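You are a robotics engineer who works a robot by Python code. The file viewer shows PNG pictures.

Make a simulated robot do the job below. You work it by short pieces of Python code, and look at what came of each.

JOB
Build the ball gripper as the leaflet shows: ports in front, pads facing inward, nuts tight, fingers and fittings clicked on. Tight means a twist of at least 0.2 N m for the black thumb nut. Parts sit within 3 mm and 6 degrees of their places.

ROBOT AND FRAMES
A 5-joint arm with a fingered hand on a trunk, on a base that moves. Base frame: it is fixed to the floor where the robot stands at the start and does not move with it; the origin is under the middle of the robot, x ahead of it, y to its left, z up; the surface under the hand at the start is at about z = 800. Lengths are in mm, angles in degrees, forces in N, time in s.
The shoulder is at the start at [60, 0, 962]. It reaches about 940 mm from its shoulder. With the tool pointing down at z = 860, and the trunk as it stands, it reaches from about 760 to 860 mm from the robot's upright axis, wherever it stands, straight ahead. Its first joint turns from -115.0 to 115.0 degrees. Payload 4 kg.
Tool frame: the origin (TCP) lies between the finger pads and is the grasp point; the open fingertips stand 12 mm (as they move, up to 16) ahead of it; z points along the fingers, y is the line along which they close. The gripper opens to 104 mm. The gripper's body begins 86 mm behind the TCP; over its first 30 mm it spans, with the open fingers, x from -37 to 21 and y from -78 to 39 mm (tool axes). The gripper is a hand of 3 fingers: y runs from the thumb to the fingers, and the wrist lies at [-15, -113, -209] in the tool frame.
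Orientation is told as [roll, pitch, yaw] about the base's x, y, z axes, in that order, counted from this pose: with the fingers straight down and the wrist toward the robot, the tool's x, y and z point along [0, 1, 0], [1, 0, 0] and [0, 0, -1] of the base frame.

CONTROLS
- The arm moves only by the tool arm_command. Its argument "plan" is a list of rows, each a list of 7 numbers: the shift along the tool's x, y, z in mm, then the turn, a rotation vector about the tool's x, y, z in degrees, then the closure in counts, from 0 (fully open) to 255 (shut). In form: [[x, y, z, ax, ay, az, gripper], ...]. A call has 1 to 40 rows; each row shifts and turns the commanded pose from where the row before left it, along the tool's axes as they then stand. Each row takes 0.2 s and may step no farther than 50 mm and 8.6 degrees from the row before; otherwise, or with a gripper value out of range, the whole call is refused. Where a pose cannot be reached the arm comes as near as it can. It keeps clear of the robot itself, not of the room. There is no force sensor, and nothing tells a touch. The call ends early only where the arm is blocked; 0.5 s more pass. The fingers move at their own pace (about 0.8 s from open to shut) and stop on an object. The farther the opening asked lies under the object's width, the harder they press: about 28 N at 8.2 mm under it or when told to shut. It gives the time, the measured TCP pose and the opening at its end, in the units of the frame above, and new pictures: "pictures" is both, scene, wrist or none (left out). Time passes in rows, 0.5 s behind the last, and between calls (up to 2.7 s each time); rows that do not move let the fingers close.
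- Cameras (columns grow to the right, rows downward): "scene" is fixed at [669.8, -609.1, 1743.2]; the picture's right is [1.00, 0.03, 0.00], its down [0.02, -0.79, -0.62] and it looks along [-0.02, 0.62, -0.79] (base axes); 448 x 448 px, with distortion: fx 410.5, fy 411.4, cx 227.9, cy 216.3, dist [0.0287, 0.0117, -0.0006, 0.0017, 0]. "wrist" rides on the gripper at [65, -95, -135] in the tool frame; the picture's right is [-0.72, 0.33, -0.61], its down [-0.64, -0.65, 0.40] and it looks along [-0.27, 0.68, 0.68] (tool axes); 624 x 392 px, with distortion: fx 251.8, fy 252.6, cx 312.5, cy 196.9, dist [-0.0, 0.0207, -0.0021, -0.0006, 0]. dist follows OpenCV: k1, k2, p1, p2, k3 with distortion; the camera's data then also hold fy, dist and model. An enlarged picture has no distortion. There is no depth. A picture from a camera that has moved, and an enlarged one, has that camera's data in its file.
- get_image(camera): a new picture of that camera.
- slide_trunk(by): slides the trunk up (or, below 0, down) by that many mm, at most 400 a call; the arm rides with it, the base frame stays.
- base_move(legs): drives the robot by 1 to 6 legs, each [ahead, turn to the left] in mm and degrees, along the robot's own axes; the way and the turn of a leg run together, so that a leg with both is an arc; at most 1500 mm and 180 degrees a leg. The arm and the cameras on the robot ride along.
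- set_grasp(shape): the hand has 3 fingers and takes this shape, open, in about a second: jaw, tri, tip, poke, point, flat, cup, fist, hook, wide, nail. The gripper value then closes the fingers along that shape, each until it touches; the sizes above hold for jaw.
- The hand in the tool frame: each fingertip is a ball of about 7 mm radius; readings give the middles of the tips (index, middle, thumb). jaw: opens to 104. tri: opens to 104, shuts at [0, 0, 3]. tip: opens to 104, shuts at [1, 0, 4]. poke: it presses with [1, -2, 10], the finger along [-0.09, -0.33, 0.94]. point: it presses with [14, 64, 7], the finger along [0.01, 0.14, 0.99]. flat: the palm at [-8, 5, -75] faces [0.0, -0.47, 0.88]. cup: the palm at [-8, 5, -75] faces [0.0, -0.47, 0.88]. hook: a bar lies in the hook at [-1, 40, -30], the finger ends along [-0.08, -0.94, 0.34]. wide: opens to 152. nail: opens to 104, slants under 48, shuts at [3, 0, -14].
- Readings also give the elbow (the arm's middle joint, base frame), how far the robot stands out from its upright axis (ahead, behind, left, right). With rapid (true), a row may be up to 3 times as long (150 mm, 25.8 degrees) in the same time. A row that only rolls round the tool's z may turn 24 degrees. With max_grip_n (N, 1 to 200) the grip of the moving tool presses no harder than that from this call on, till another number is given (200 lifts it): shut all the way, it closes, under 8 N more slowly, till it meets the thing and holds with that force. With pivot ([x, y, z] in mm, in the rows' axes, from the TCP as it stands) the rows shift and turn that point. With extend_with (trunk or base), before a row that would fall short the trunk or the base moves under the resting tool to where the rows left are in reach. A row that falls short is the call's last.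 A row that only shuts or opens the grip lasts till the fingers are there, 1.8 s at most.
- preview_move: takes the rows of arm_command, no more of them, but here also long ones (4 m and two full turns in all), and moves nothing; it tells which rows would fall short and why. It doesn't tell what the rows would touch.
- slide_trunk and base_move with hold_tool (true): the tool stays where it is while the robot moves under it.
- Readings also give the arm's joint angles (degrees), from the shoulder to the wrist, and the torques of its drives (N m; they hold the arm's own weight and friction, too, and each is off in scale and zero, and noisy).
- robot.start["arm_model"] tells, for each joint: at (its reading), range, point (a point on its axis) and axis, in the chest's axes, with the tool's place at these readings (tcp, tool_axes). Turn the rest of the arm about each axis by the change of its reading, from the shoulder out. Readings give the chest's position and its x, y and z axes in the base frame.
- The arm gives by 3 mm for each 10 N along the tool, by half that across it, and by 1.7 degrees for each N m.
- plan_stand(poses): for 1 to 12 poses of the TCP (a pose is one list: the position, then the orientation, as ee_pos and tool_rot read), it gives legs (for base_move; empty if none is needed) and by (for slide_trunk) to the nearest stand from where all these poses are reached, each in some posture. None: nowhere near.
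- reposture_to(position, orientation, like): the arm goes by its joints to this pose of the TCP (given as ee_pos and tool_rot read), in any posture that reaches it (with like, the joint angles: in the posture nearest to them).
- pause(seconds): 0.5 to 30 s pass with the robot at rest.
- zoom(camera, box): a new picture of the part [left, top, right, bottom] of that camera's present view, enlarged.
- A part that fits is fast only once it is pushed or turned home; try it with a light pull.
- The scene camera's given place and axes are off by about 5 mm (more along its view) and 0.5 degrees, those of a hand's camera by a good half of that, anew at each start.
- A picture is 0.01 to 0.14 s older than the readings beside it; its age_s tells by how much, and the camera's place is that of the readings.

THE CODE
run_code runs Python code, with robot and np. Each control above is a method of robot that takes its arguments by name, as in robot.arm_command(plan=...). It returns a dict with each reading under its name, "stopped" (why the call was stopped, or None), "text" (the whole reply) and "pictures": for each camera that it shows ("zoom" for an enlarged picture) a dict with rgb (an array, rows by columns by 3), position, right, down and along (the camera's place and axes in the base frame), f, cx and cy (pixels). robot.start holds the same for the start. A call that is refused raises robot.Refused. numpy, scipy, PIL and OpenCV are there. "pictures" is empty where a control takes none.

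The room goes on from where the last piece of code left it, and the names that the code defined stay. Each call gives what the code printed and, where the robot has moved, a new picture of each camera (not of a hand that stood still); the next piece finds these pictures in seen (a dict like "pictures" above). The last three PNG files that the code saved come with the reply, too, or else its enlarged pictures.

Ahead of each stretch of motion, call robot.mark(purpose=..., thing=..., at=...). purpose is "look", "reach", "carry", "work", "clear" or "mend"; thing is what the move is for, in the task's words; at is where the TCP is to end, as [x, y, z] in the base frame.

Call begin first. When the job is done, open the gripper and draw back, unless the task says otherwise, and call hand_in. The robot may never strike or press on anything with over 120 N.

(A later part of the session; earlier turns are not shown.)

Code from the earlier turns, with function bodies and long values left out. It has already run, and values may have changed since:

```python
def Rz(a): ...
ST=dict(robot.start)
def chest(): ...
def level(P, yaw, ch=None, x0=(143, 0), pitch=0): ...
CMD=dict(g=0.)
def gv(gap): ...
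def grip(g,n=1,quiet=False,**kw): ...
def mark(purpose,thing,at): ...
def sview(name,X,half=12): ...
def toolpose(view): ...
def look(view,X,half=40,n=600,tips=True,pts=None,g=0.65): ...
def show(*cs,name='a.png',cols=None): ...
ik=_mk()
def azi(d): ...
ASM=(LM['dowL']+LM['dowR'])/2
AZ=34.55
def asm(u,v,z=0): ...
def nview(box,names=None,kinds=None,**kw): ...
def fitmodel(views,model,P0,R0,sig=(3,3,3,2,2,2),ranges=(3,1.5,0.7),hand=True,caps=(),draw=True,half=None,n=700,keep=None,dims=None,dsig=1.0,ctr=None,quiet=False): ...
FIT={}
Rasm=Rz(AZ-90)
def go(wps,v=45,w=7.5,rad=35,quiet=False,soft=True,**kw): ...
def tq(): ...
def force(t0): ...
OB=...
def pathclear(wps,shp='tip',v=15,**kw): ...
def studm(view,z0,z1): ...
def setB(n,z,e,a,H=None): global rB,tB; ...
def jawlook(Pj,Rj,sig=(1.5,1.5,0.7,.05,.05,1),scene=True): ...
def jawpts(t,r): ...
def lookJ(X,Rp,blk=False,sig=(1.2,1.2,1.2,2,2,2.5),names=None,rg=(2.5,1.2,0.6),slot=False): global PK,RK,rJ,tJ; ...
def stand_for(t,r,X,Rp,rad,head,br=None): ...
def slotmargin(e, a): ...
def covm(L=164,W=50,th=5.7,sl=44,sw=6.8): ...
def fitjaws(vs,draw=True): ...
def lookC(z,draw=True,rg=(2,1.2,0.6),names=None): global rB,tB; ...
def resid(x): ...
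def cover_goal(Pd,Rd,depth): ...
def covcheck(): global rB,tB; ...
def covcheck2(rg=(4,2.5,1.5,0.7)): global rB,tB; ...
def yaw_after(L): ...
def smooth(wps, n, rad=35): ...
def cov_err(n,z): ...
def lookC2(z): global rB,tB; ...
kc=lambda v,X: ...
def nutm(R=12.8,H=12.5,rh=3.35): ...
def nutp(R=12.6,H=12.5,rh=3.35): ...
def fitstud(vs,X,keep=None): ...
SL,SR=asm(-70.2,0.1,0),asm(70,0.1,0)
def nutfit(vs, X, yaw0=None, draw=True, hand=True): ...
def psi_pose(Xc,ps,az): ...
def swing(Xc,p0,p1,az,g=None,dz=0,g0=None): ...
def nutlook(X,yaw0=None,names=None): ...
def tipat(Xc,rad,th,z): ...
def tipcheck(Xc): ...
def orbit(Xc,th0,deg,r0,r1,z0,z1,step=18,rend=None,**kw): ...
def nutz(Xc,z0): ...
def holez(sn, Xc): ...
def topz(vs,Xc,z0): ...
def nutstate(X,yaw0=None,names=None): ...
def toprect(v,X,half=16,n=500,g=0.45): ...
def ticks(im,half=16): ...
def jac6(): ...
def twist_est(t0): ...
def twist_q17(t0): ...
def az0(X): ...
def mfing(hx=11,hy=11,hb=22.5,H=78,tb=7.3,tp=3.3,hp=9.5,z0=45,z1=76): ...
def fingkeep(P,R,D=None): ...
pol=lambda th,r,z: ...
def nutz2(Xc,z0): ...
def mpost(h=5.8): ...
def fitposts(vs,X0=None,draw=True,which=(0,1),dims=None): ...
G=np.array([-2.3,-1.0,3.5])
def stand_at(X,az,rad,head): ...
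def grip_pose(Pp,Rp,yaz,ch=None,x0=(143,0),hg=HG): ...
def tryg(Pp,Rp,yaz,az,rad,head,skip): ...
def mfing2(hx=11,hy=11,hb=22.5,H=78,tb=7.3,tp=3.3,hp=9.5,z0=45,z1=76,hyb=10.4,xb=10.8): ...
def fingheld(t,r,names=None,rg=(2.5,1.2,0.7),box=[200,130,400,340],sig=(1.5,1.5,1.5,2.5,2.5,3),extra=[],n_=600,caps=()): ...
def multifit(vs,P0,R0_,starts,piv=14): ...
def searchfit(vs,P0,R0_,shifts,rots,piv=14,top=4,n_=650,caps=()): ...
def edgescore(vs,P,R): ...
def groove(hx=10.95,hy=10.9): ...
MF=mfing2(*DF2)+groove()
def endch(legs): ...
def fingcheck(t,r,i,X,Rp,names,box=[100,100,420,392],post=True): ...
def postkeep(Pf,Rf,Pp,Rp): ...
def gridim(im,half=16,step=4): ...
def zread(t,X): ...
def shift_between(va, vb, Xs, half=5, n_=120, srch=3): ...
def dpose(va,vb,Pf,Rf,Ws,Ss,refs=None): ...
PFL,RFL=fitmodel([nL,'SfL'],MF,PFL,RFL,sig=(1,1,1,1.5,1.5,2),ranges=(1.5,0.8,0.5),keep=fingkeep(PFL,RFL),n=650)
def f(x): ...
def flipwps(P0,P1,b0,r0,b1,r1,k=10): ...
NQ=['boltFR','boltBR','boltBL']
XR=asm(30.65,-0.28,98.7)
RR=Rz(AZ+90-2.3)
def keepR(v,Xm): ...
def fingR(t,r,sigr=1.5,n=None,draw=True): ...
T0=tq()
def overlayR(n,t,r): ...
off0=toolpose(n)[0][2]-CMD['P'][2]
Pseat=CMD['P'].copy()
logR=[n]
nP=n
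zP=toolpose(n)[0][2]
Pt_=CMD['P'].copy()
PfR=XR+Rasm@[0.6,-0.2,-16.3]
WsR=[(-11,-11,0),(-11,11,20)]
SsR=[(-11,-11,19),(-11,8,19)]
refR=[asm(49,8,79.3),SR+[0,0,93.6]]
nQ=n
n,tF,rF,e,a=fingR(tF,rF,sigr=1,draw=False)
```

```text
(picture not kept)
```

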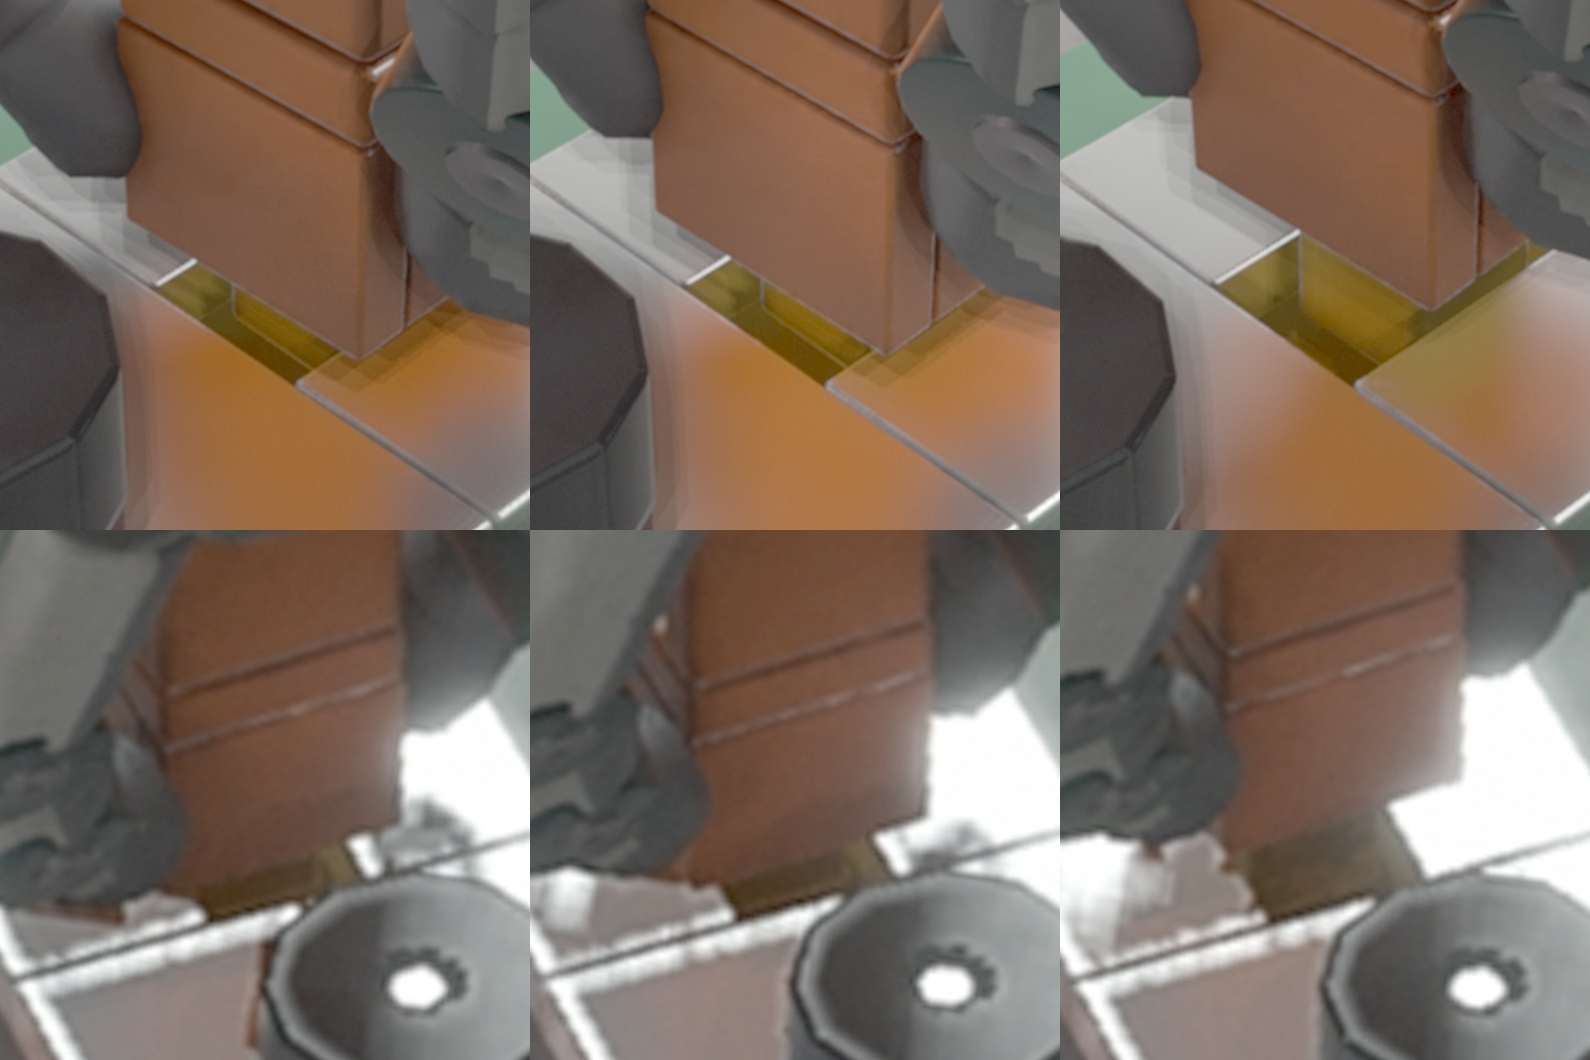

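```python
mark('mend','second orange finger',CMD['P']+[0,0,13])
go([(CMD['P']+Rasm@[0.1,0,13.2],)],v=3,soft=False,quiet=True);print(force(T0));Tup=tq()
n,tF,rF,e,a=fingR(tF,rF,sigr=1.5);print('tool-cmd',toolpose(n)[0][2]-CMD['P'][2]-off0)
Pt,Rt=toolpose(n);Pq,Rq=Pt+Rt@tF,Rt@rF
Pp,Rp=fitmodel([n,'S'+n[1:]],mpost(5.7),XR,RR,sig=(1.2,1.2,0.1,.2,.2,1.5),ranges=(1.5,0.8,0.5),keep=postkeep(Pq,Rq,XR,RR),hand=False,draw=False);print('post',Rasm.T@(Pp-XR),azi(RR.T@Rp[:,0]))
overlayR(n,tF,rF)
```

```text
[ 0.066  0.241 -0.708]
resect [-0.811 -0.47   0.367 -0.013  0.039 -0.003] {'boltFR': 0.08, 'boltBR': 0.07, 'boltBL': 0.04}
fit d [-0.22   0.464  0.406  0.337 -0.109  0.612] sd [0.254 0.178 0.181 0.4   0.477 0.606] [('v298', 37, 27), ('S298', 36, 25)] 
change in hand [-0.613 -0.096 -0.207] [ 0.058 -0.191 -0.678] gap 15.7
v298 part error uvz [-0.564 -0.005  0.271] rot [1.253 0.378 3.468]
tool-cmd -0.5918793280819727
fit d [-0.085  0.068  0.     0.002  0.003  0.04 ] sd [0.143 0.1   0.1   0.198 0.198 0.901] [('v298', 17, 17), ('S298', 13, 13)] 
post [-0.104 -0.031  0.   ] 0.039565939662314434
at 709 s; pictures: scene, wrist, a.png, b.png
```

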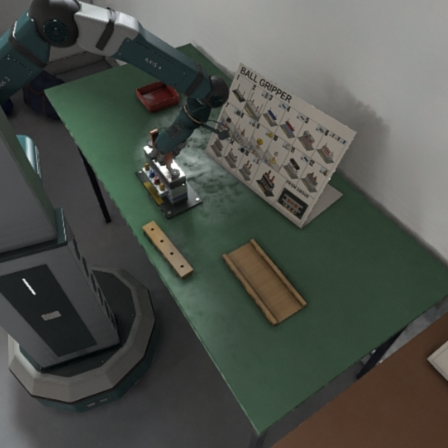

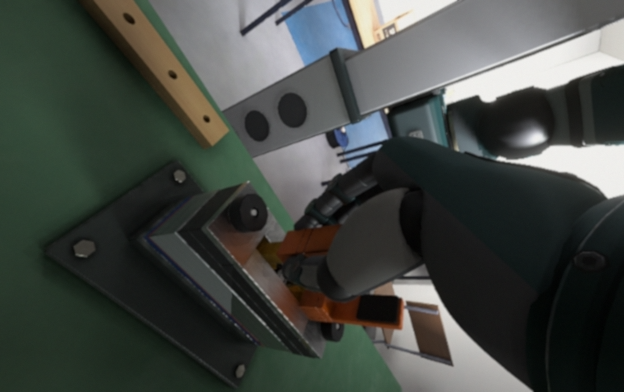

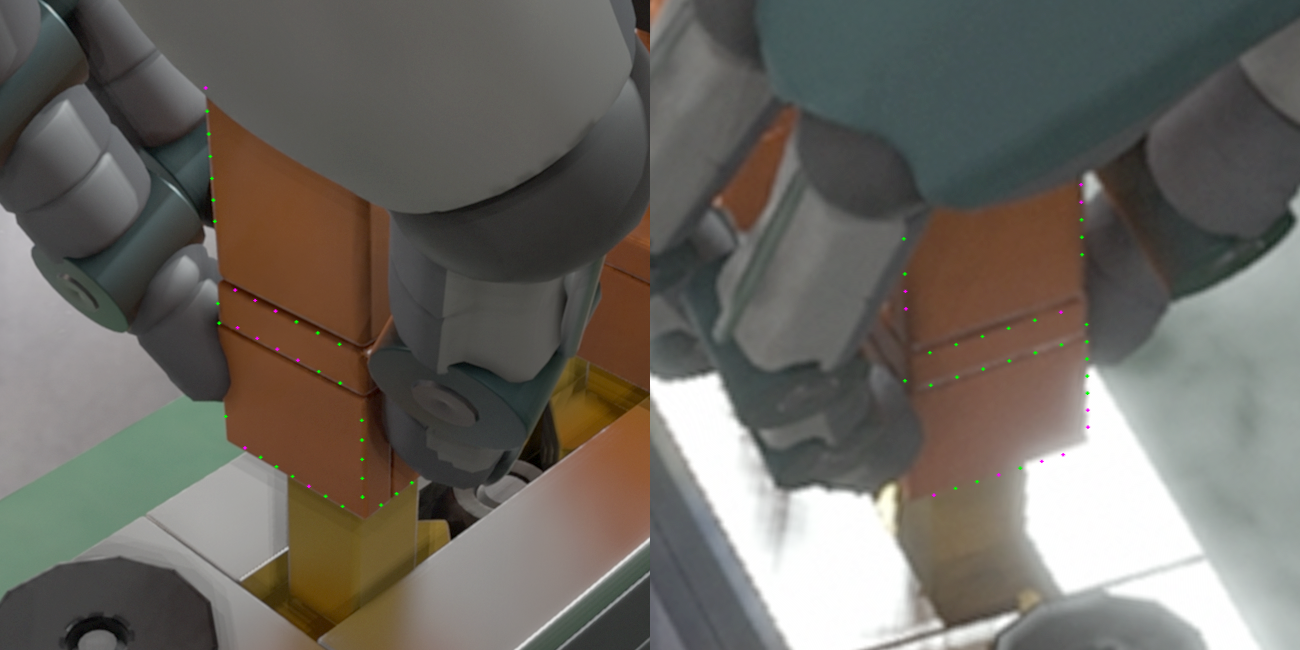

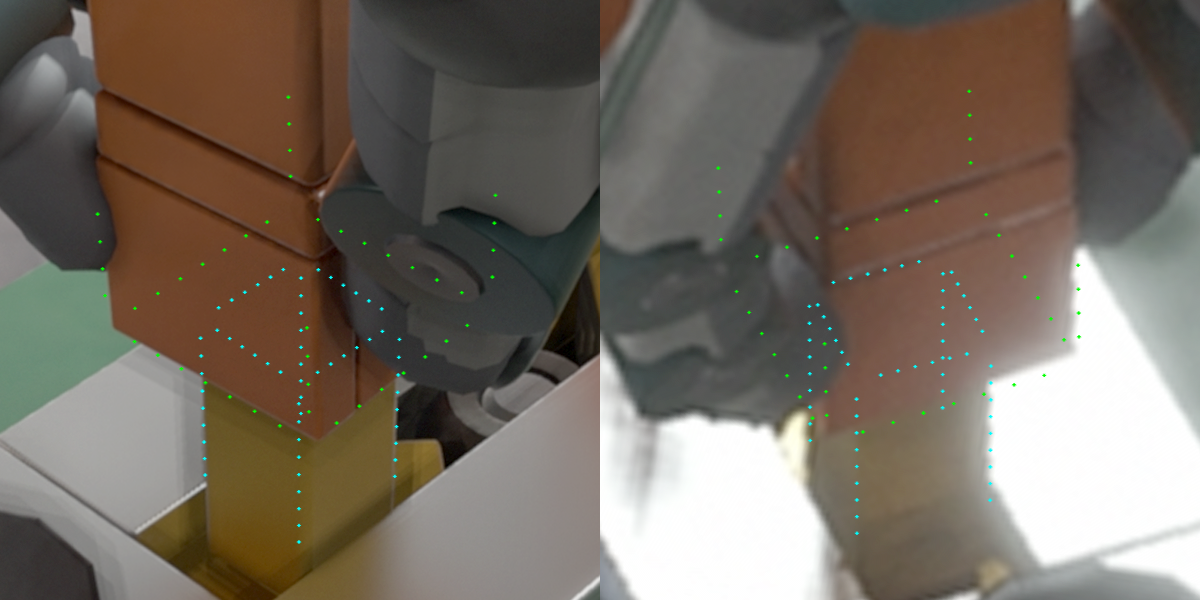

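```python
mark('work','second orange finger',CMD['P']-[0,0,17])
T0=(T0+Tup)/2
go([(CMD['P']+Rasm@[0.2,0,-4],)],v=1.3,quiet=True);F=force(T0);print(F)
seq=[]
def snap():
    n=nview([60,130,400,392],NQ);sview('S'+n[1:],[PfR,PfR+[0,0,30]],20);seq.append(n)
    w=shift_between(nP,n,[PfR+RR@[-11,9,0],PfR+RR@[-11,0,19.5]],half=3,srch=4)
    print(round(CMD['P'][2]-Pseat[2],1),'F',force(T0),'lag',round(toolpose(n)[0][2]-CMD['P'][2]-off0,2),'tool',round(toolpose(n)[0][2]-Pseat[2],2),[np.round(x[:3],2).tolist() for x in w]);return n
if F[2]<3.5:
    Pn_=CMD['P'].copy();Pn_[2]=Pseat[2]+3.2
    go([(Pn_,)],v=2.2,quiet=True);snap()
    for i in range(3):
        go([(CMD['P']+[0,0,-1.5],)],v=0.8,soft=False,quiet=True);snap()
show(*[look(v,PfR+RR@[-8,0,3],18,400,tips=False,g=0.5) for v in seq+[nP]],name='b.png')
```

```text
[-0.225  0.685  0.936]
resect [-0.748 -0.11  -0.607 -0.041  0.024  0.035] {'boltFR': 0.07, 'boltBR': 0.04, 'boltBL': 0.08}
3.2 F [-0.453  0.671  0.493] lag -0.3 tool 2.94 [[1.45, -1.6, 0.96], [-0.05, -2.55, 0.96]]
resect [-1.372  0.037  0.08  -0.038  0.044  0.051] {'boltFR': 0.08, 'boltBR': 0.06, 'boltBL': 0.08}
1.7 F [-1.172  1.974  2.187] lag 0.03 tool 1.77 [[0.8, -1.05, 0.96], [-0.4, -1.75, 0.94]]
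resect [-0.708  0.117 -1.008 -0.036  0.016 -0.031] {'boltFR': 0.13, 'boltBR': 0.04, 'boltBL': 0.06}
0.2 F [0.39  0.843 3.107] lag 1.04 tool 1.29 [[1.5, -0.6, 0.97], [-0.9, -2.0, 0.94]]
resect [-0.572 -0.573 -0.832 -0.07   0.018 -0.005] {'boltFR': 0.11, 'boltBR': 0.05, 'boltBL': 0.09}
-1.3 F [-0.387 -0.226  6.138] lag 1.37 tool 0.11 [[1.15, -0.3, 0.95], [-1.45, -1.75, 0.96]]
at 715 s; pictures: scene, wrist, a.png, b.png
```

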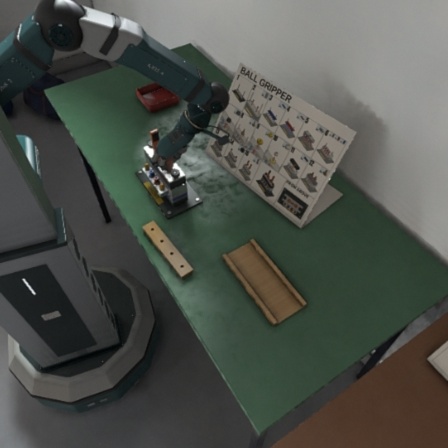

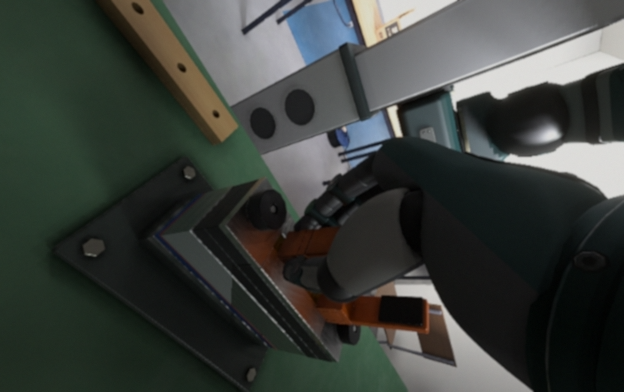

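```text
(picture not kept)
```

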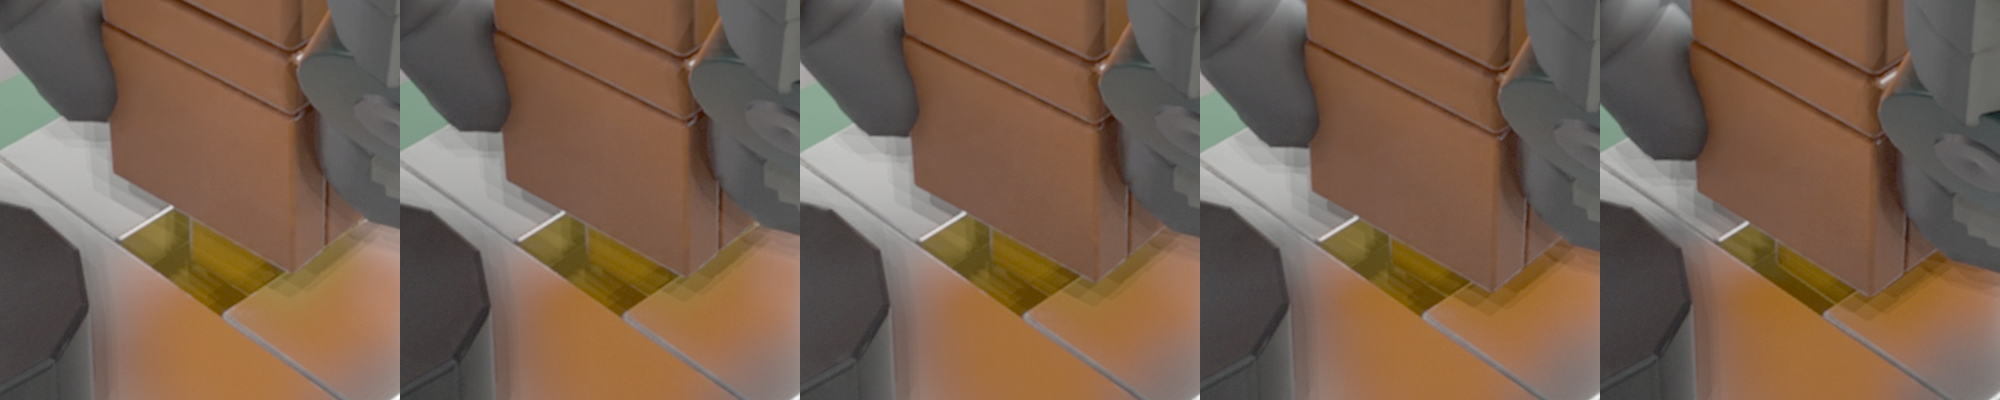

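```python
go([(CMD['P']+Rasm@[1.7,0.2,0.5],),(CMD['P']+Rasm@[1.7,0.2,-6.2],)],v=2,rad=0.5,quiet=True);n=snap()
n,tF,rF,e,a=fingR(tF,rF,sigr=1,n=n);nP2=n
show(*[look(v,PfR+RR@[-8,0,3],18,600,tips=False,g=0.5) for v in(nP,n)],name='b.png')
```

```text
resect [-1.364  0.486 -0.978  0.005  0.032  0.021] {'boltFR': 0.12, 'boltBR': 0.02, 'boltBL': 0.06}
-7.5 F [-4.785  2.706 17.279] lag 6.1 tool -1.35 [[0.55, 0.55, 0.8], [-0.65, -0.45, 0.9]]
fit d [ 0.014 -0.816 -0.39  -0.573  0.952 -0.13 ] sd [0.229 0.179 0.167 0.351 0.386 0.555] [('v303', 37, 29), ('S303', 37, 25)] 
change in hand [0.759 0.472 0.14 ] [-0.99  -0.116  0.509] gap 16.1
v303 part error uvz [  2.357  -0.892 -18.609] rot [0.221 0.636 3.14 ]
at 717 s; pictures: scene, wrist, a.png, b.png
```

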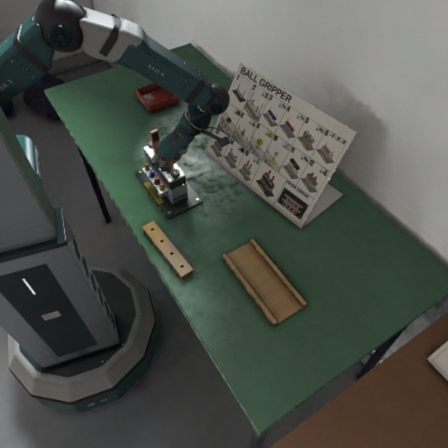

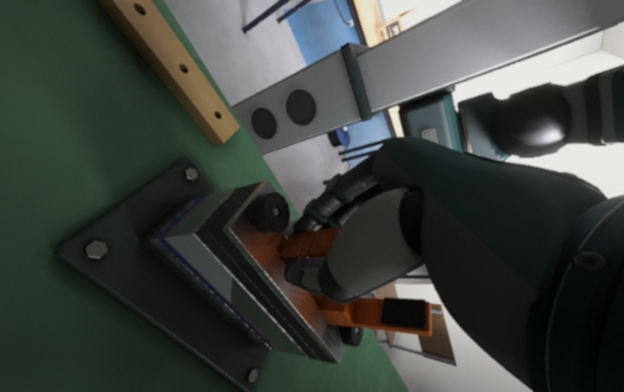

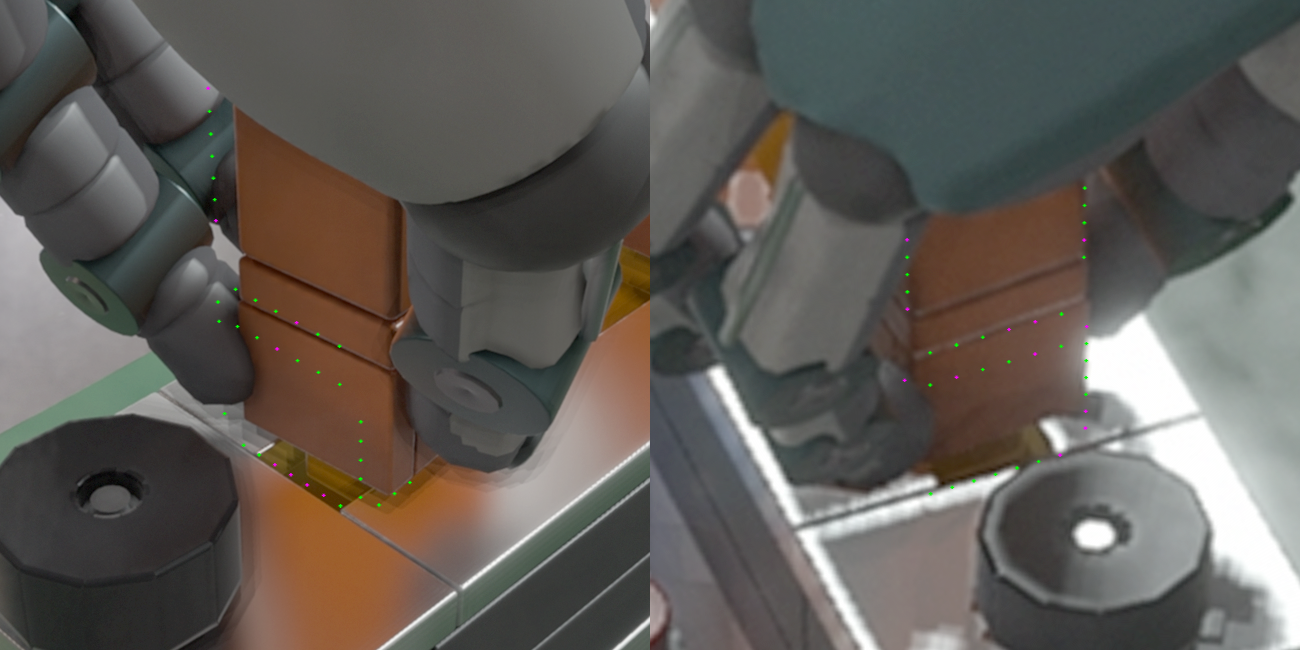

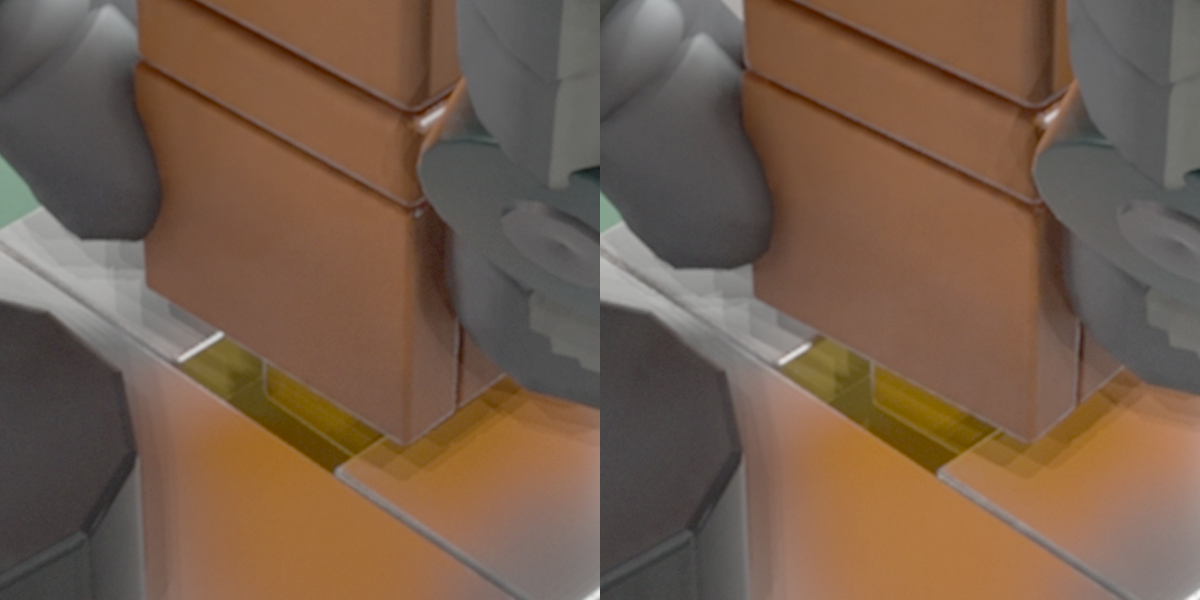

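```python
sn='S'+n[1:]
best=[]
for y in(2,5,8):
    for du in(-1,0):
        P0,R0_=fitmodel([n,sn],MF,PfR+Rasm@[du,0.3,0],RR@Rz(y),sig=(1.5,1.5,0.5,1,1,3),ranges=(1.5,0.9,0.6),keep=keepR,hand=False,draw=False);best.append((P0,R0_));print('  ',Rasm.T@(P0-ASM),azi(R0_[:,0])-AZ,Rasm.T@R0_[:,2])
P0,R0_=fitmodel([n,sn],MF,*best[2],sig=(1.5,1.5,0.5,1,1,3),ranges=(0.9,0.6),keep=keepR,hand=False,n=650,half=36,ctr=[-5,0,18])
show(gridim(toprect(nP,PfR,18),18,3),gridim(toprect(n,PfR,18),18,3),gridim(toprect(sn,PfR+[0,0,17.1],18),18,3),name='b.png')
```

```text
fit d [-0.065 -0.133  0.078  0.441 -0.266  4.568] sd [0.204 0.199 0.168 0.392 0.411 0.683] [('v303', 37, 18), ('S303', 36, 28)] 
   [30.322 -0.309 82.478] 94.26901524079598 [ 0.004 -0.008  1.   ]
fit d [-0.585  0.685  0.11   0.484 -0.281  4.541] sd [0.221 0.183 0.17  0.377 0.421 0.654] [('v303', 37, 16), ('S303', 36, 28)] 
   [30.355 -0.273 82.51 ] 94.24230804483382 [ 0.005 -0.009  1.   ]
fit d [-0.072 -0.21   0.09   0.342 -0.24   1.862] sd [0.202 0.215 0.164 0.416 0.392 0.692] [('v303', 37, 19), ('S303', 36, 30)] 
   [30.383 -0.359 82.49 ] 94.56275966784627 [ 0.003 -0.007  1.   ]
fit d [-0.592  0.572  0.069  0.22  -0.34   1.949] sd [0.22  0.211 0.168 0.409 0.421 0.694] [('v303', 37, 17), ('S303', 35, 30)] 
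   [30.443 -0.343 82.469] 94.64852835194695 [-0.    -0.007  1.   ]
fit d [-0.165 -0.425  0.178  0.111  0.086 -0.355] sd [0.2   0.197 0.177 0.381 0.41  0.704] [('v303', 37, 15), ('S303', 37, 30)] 
   [30.506 -0.557 82.578] 95.34458100937702 [0.002 0.    1.   ]
fit d [-0.696  0.369  0.153 -0.045 -0.08  -0.42 ] sd [0.2   0.201 0.173 0.39  0.424 0.71 ] [('v303', 37, 17), ('S303', 37, 30)] 
   [30.551 -0.544 82.553] 95.2799805136474 [-0.001 -0.001  1.   ]
fit d [ 0.05   0.034 -0.002  0.109 -0.091 -0.064] sd [0.22  0.205 0.167 0.399 0.43  0.679] [('v303', 37, 17), ('S303', 36, 27)]
at 717 s; pictures: a.png, b.png
```

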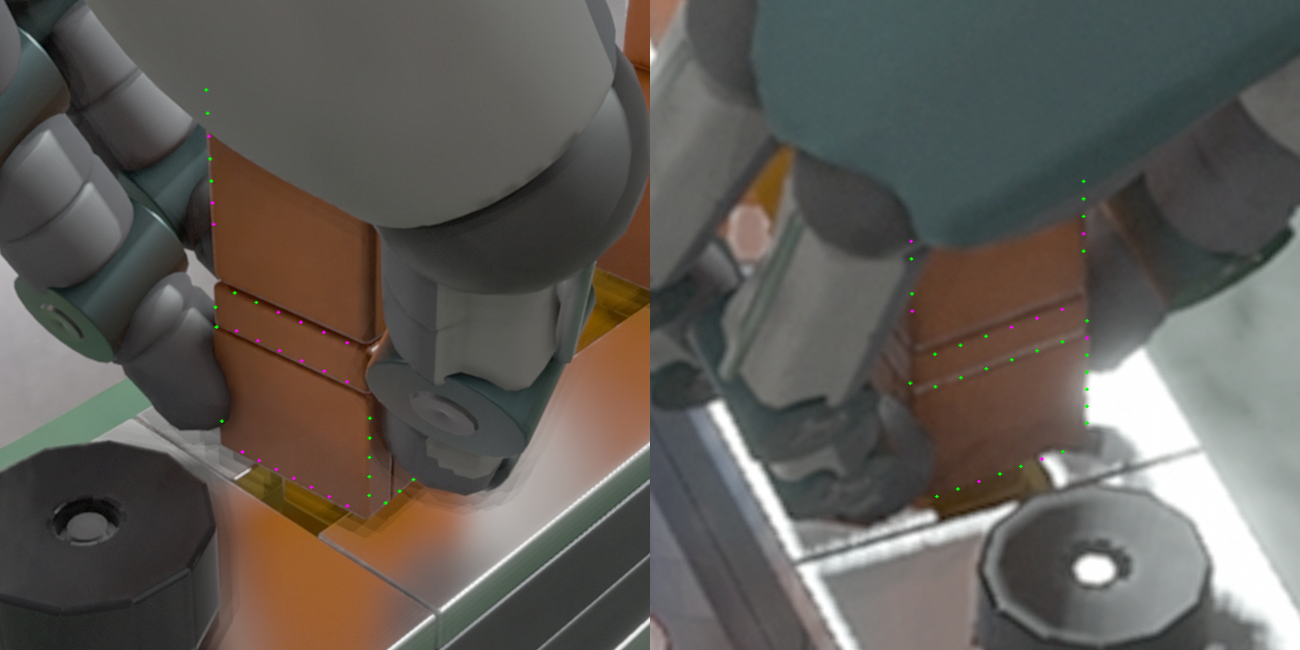

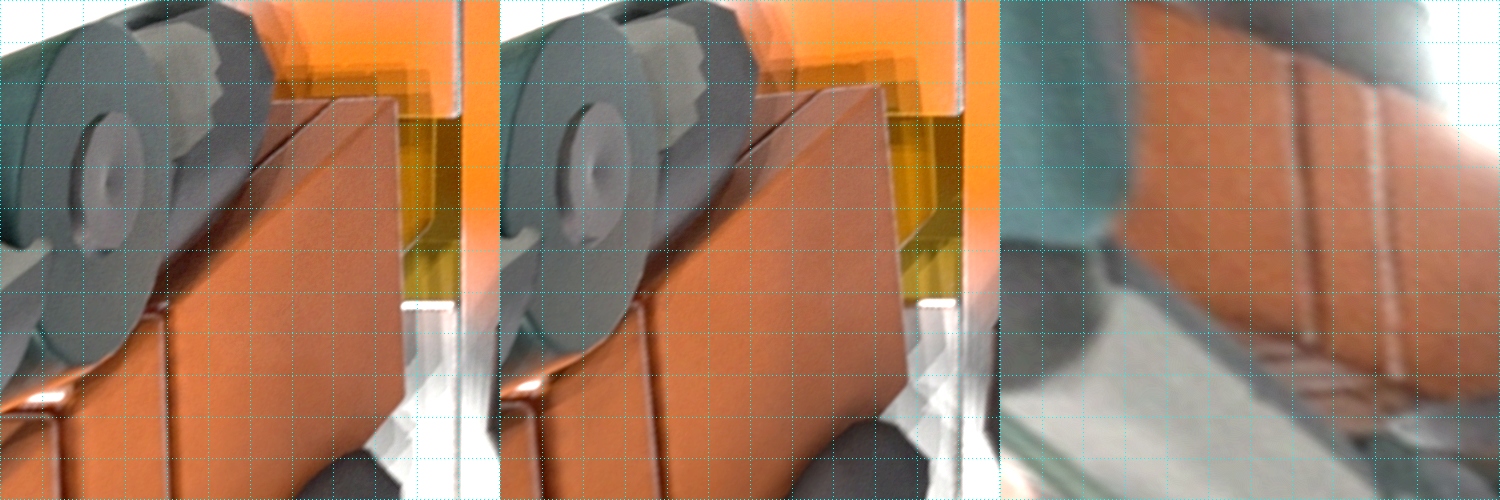

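```python
Pt_=CMD['P'].copy()+Rasm@[-0.6,0,0];Pt_[2]=Pseat[2]+1.9
go([(Pt_,)],v=2.5,soft=False,quiet=True);n=snap();sn='S'+n[1:];nQ2=n
P0,R0_=fitmodel([n,sn],MF,P0+[0,0,0.5],R0_@Rz(-1.5),sig=(1.5,1.5,0.7,1,1,3),ranges=(1.5,0.9,0.6),keep=keepR,hand=False,n=650,half=36,ctr=[-5,0,18]);print(Rasm.T@(P0-ASM),azi(R0_[:,0])-AZ,Rasm.T@R0_[:,2])
show(*[look(v,PfR+RR@[-8,0,3],18,500,tips=False,g=0.5) for v in(nP2,n,nQ)],gridim(toprect(nP2,PfR,18),18,3),gridim(toprect(n,PfR+[0,0,0.5],18),18,3),gridim(toprect(nQ,PfR+[0,0,0.5],18),18,3),cols=3,name='b.png')
```

```text
resect [-0.82  -0.931 -0.289 -0.022  0.036  0.067] {'boltFR': 0.06, 'boltBR': 0.05, 'boltBL': 0.09}
1.9 F [-1.25   0.085 -1.164] lag -0.93 tool 1.01 [[-0.25, 0.3, 0.97], [-1.7, -0.6, 0.92]]
fit d [ 0.255 -0.921 -0.025  0.195 -0.311  1.658] sd [0.213 0.19  0.182 0.365 0.412 0.663] [('v304', 37, 14), ('S304', 37, 28)] 
[31.286 -0.61  82.962] 94.6589207407411 [ 0.003 -0.015  1.   ]
at 718 s; pictures: scene, wrist, a.png, b.png
```

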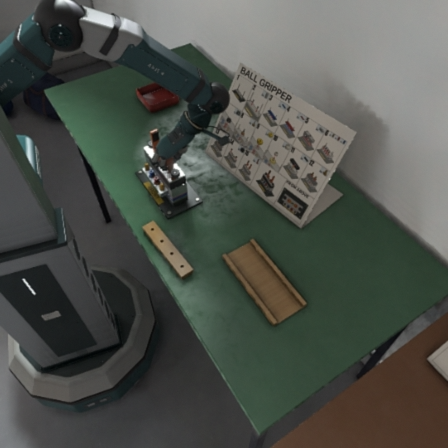

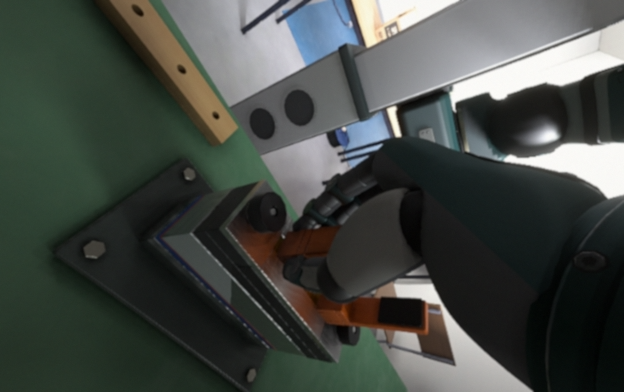

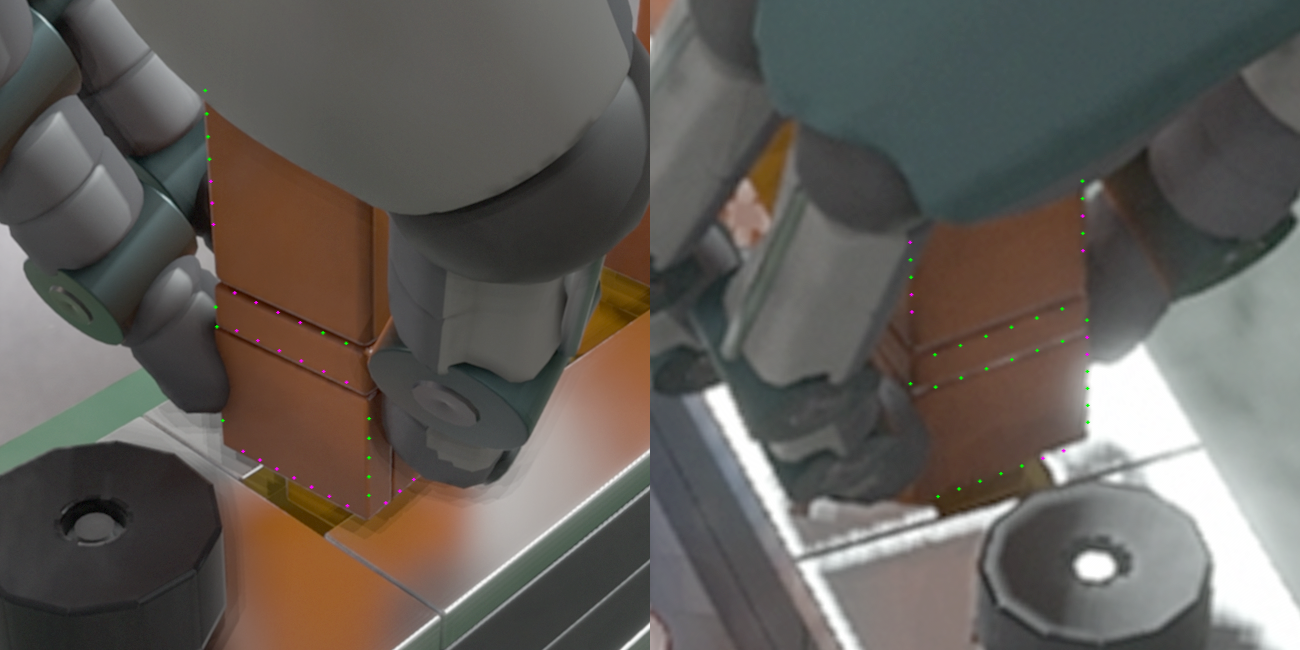

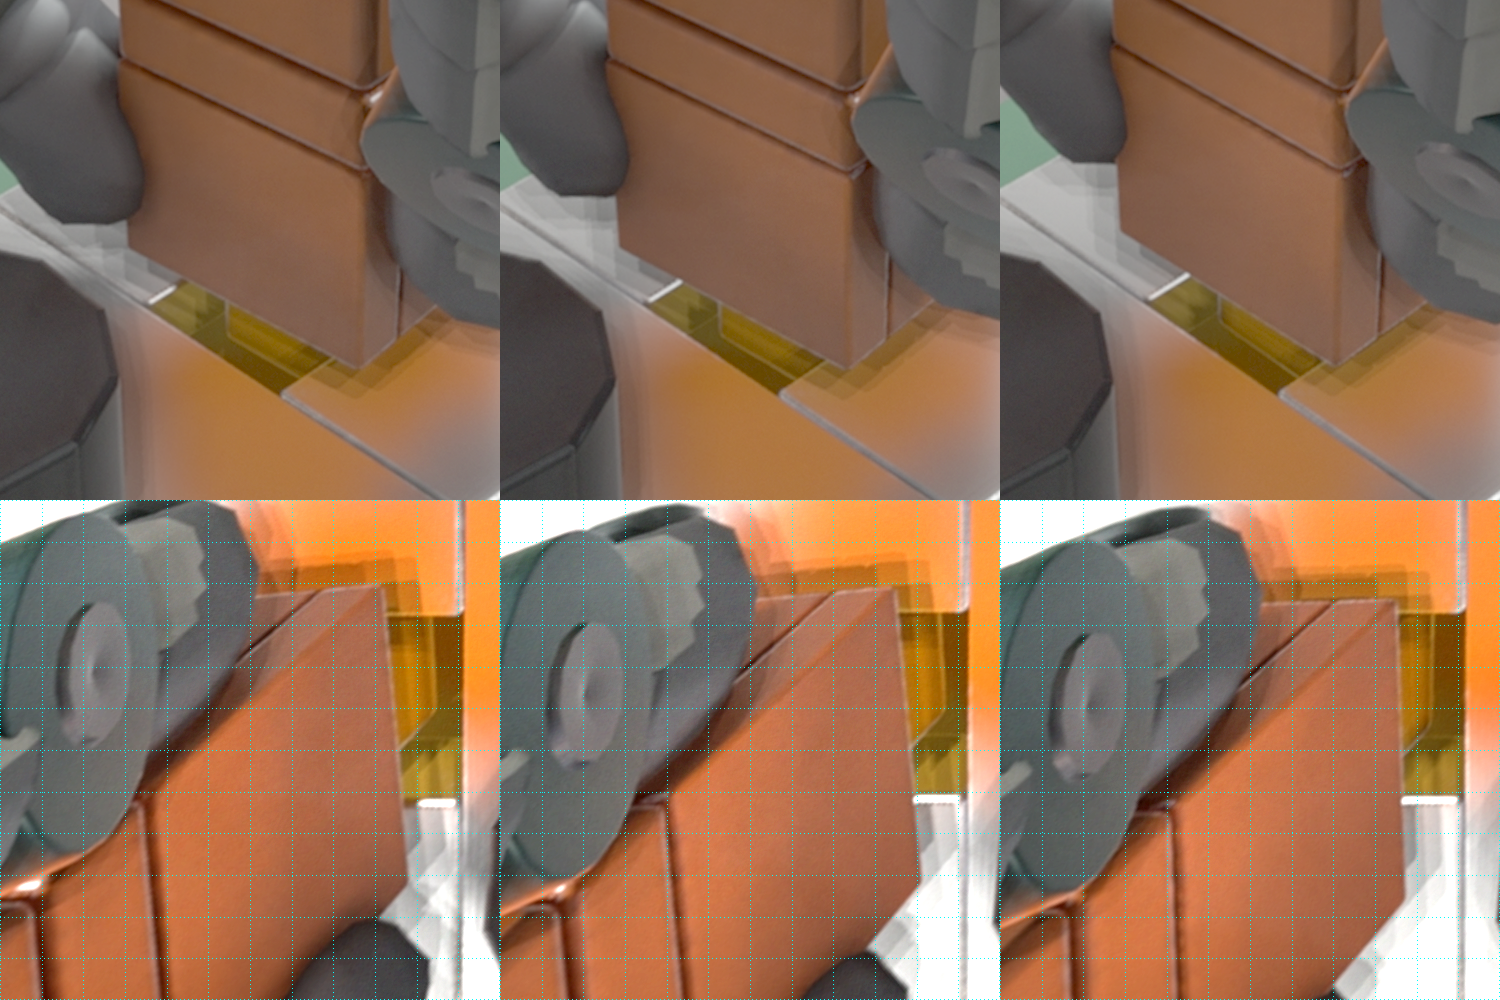

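```python
Xg=CMD['P']+CMD['R']@G;y0=azi(CMD['R'][:,1]);print(y0-AZ)
def twistpose(Xg,yaw):
    br=(CMD['b'],CMD['r']);P=Xg.copy();pit=-np.degrees(np.arcsin(CMD['R'][2,1]))
    for i in range(4):br=level(P,yaw,x0=br,pitch=pit);P=Xg-ik(P,*br)[1]@G
    return P,br[0],br[1]
p=twistpose(Xg+[0,0,-3.6],y0-4.5);print(p,CMD['b'],CMD['r'])
go([(CMD['P']+[0,0,-3.4],),p],v=2,w=2,rad=0.5,soft=False,quiet=True);n=snap();sn='S'+n[1:]
P0,R0_=fitmodel([n,sn],MF,PfR+[0,0,0.1],Rz(AZ+91.5),sig=(1.5,1.5,0.7,1,1,3),ranges=(1.5,0.9,0.6),keep=keepR,hand=False,n=650,half=36,ctr=[-5,0,18]);print(Rasm.T@(P0-ASM),azi(R0_[:,0])-AZ,Rasm.T@R0_[:,2])
show(*[look(v,PfR+RR@[-8,0,3],18,500,tips=False,g=0.5) for v in(nP,n)],gridim(toprect(n,PfR,18),18,3),cols=3,name='b.png')
```

```text
-177.55745046215725
(array([485.775, 216.328, 929.38 ]), np.float64(220.77975855661245), np.float64(155.52805289493796)) 222.56956698608067 148.83138959245835
resect [-0.226 -0.304 -0.899 -0.035  0.01   0.005] {'boltFR': 0.1, 'boltBR': 0.05, 'boltBL': 0.07}
-1.4 F [0.809 1.09  5.585] lag 1.66 tool 0.28 [[0.05, -0.25, 0.96], [3.0, 1.25, 0.95]]
fit d [-0.171  0.376  0.302  0.238 -0.229  1.249] sd [0.199 0.19  0.162 0.343 0.362 0.706] [('v305', 37, 30), ('S305', 37, 23)] 
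[30.843 -0.407 82.802] 92.74916949151067 [ 0.001 -0.006  1.   ]
at 720 s; pictures: scene, wrist, a.png, b.png
```

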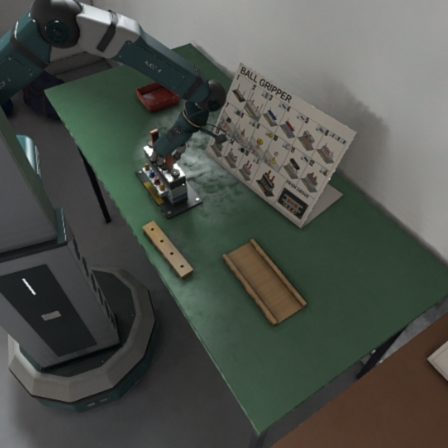

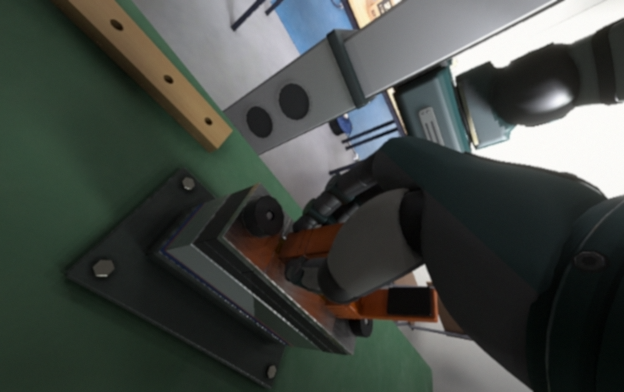

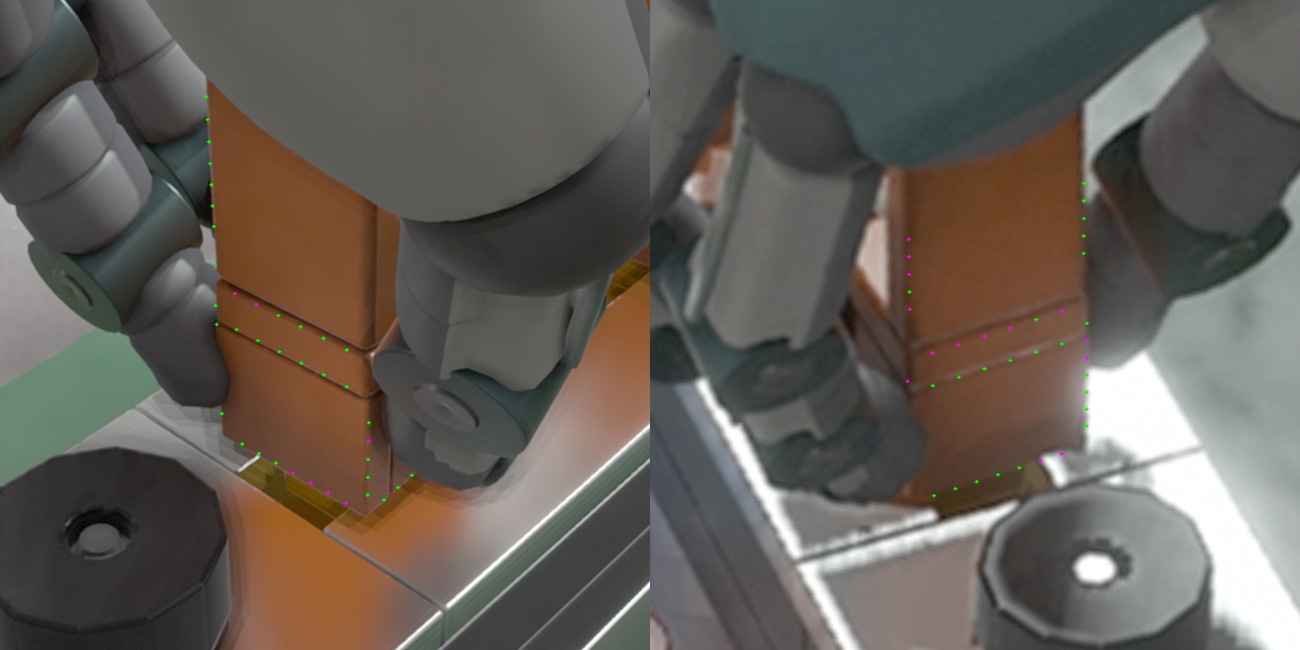

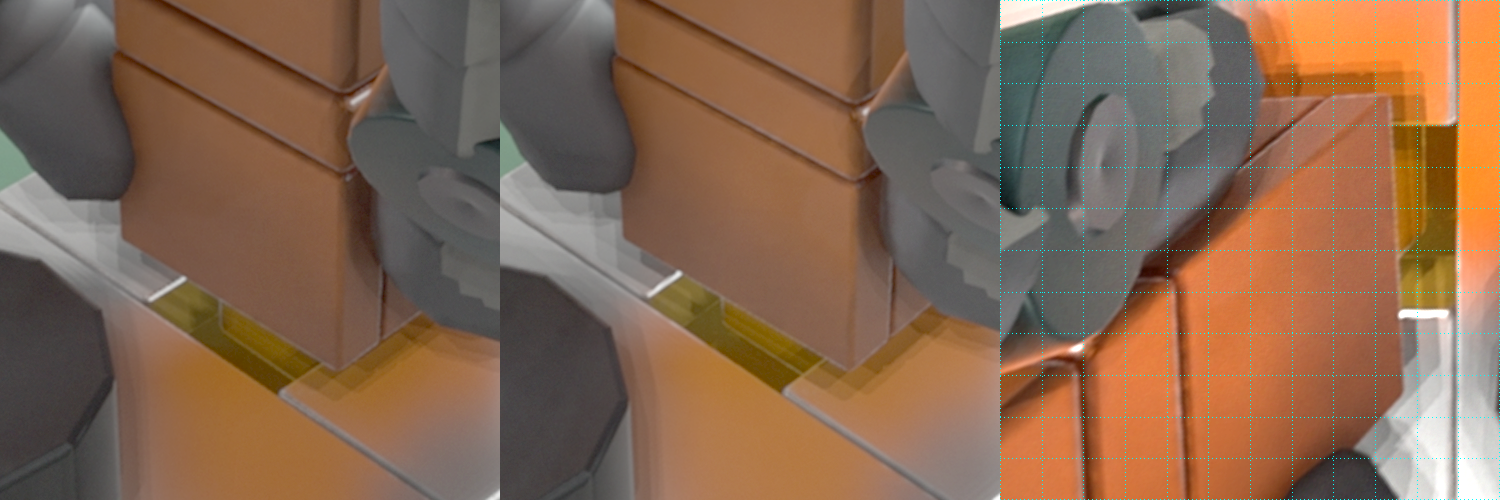

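```python
OB['fingR']=(P0+R0_@[-5.9,0,50],R0_,np.array([5.1,11,28.]));OB['fingRb']=(P0+R0_@[0,0,11],R0_,np.array([11,11,11.]))
sh=chest()[0]+Rz(chest()[1])@[60,0,0];sh[2]=0
Pend=pol(-31,345,1075)
mark('clear','second orange finger',Pend)
go([(CMD['P']+[0,0,1.5],)],v=2,quiet=True)
grip(gv(44),quiet=True);print(ST['finger_gap'])
wp=[(CMD['P']+[0,0,100],None,None,gv(44)),(Pend,None,None,0)]
pathclear(wp,'jaw',rad=20,skip=('fingA','fingAb'));print(ik(Pend,CMD['b'],CMD['r'])[::2])
go(wp,v=28,rad=20)
nE=nview([0,150,330,392],NQ);sview('SE',[PFL,PFL+[0,0,77],P0,P0+[0,0,77],SL+[0,0,90],SR+[0,0,90]],22)
PFR,RFR=fitmodel([nE,'SE'],MF,P0,R0_,sig=(1,1,1,1.5,1.5,2),ranges=(1.5,0.8,0.5),keep=fingkeep(P0,R0_),n=500);ims=FIT['ims']
print('right',Rasm.T@(PFR-ASM),'axis',Rasm.T@RFR[:,2],'pad az',azi(RFR[:,0])-AZ)
Pl2,Rl2=fitmodel([nE,'SE'],MF,PFL,RFL,sig=(1,1,1,1.5,1.5,2),ranges=(1.5,0.8,0.5),keep=fingkeep(PFL,RFL),n=500)
print('left',Rasm.T@(Pl2-ASM),'axis',Rasm.T@Rl2[:,2],'pad az',azi(Rl2[:,0])-AZ);show(*ims,*FIT['ims'],cols=2)
```

```text
44.6
clearance [('fingRb', (8.7, 'tip1')), ('fingR', (9.8, 'tip0')), ('stack', (11.7, 'tip0')), ('postR', (15.2, 'tip1'))]
(array([107.485,  19.974, 102.768,  98.038, 155.528]), True)
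t 724.4 P [ 405.9  137.1 1072.8] uv [117.276 412.065] P-cmd [ 0.229 -0.229 -2.2  ] rot err [ 0.007  0.241 -0.01 ] gap 99.1 tips [[6.0, 57.7, 3.5], [-10.9, 58.9, 3.8], [-0.8, -58.7, 2.2]] stop None
resect [-1.033 -0.036  0.136 -0.002  0.061 -0.   ] {'boltFR': 0.02}
fit d [ 0.73   0.374  0.226  0.258  0.217 -0.343] sd [0.15  0.405 0.447 0.184 0.112 0.376] [('v306', 16, 15), ('SE', 131, 97)] 
right [30.949  0.406 83.028] axis [ 0.007 -0.005  1.   ] pad az 92.40562479884322
fit d [ 0.028  0.225  0.207  0.106 -0.039  0.961] sd [0.206 0.701 0.681 0.382 0.183 0.426] [('v306', 0, 0), ('SE', 109, 75)] 
left [-31.592   0.612  82.755] axis [-0.003 -0.007  1.   ] pad az -88.9647531971731
at 724 s; pictures: scene, wrist, a.png
```

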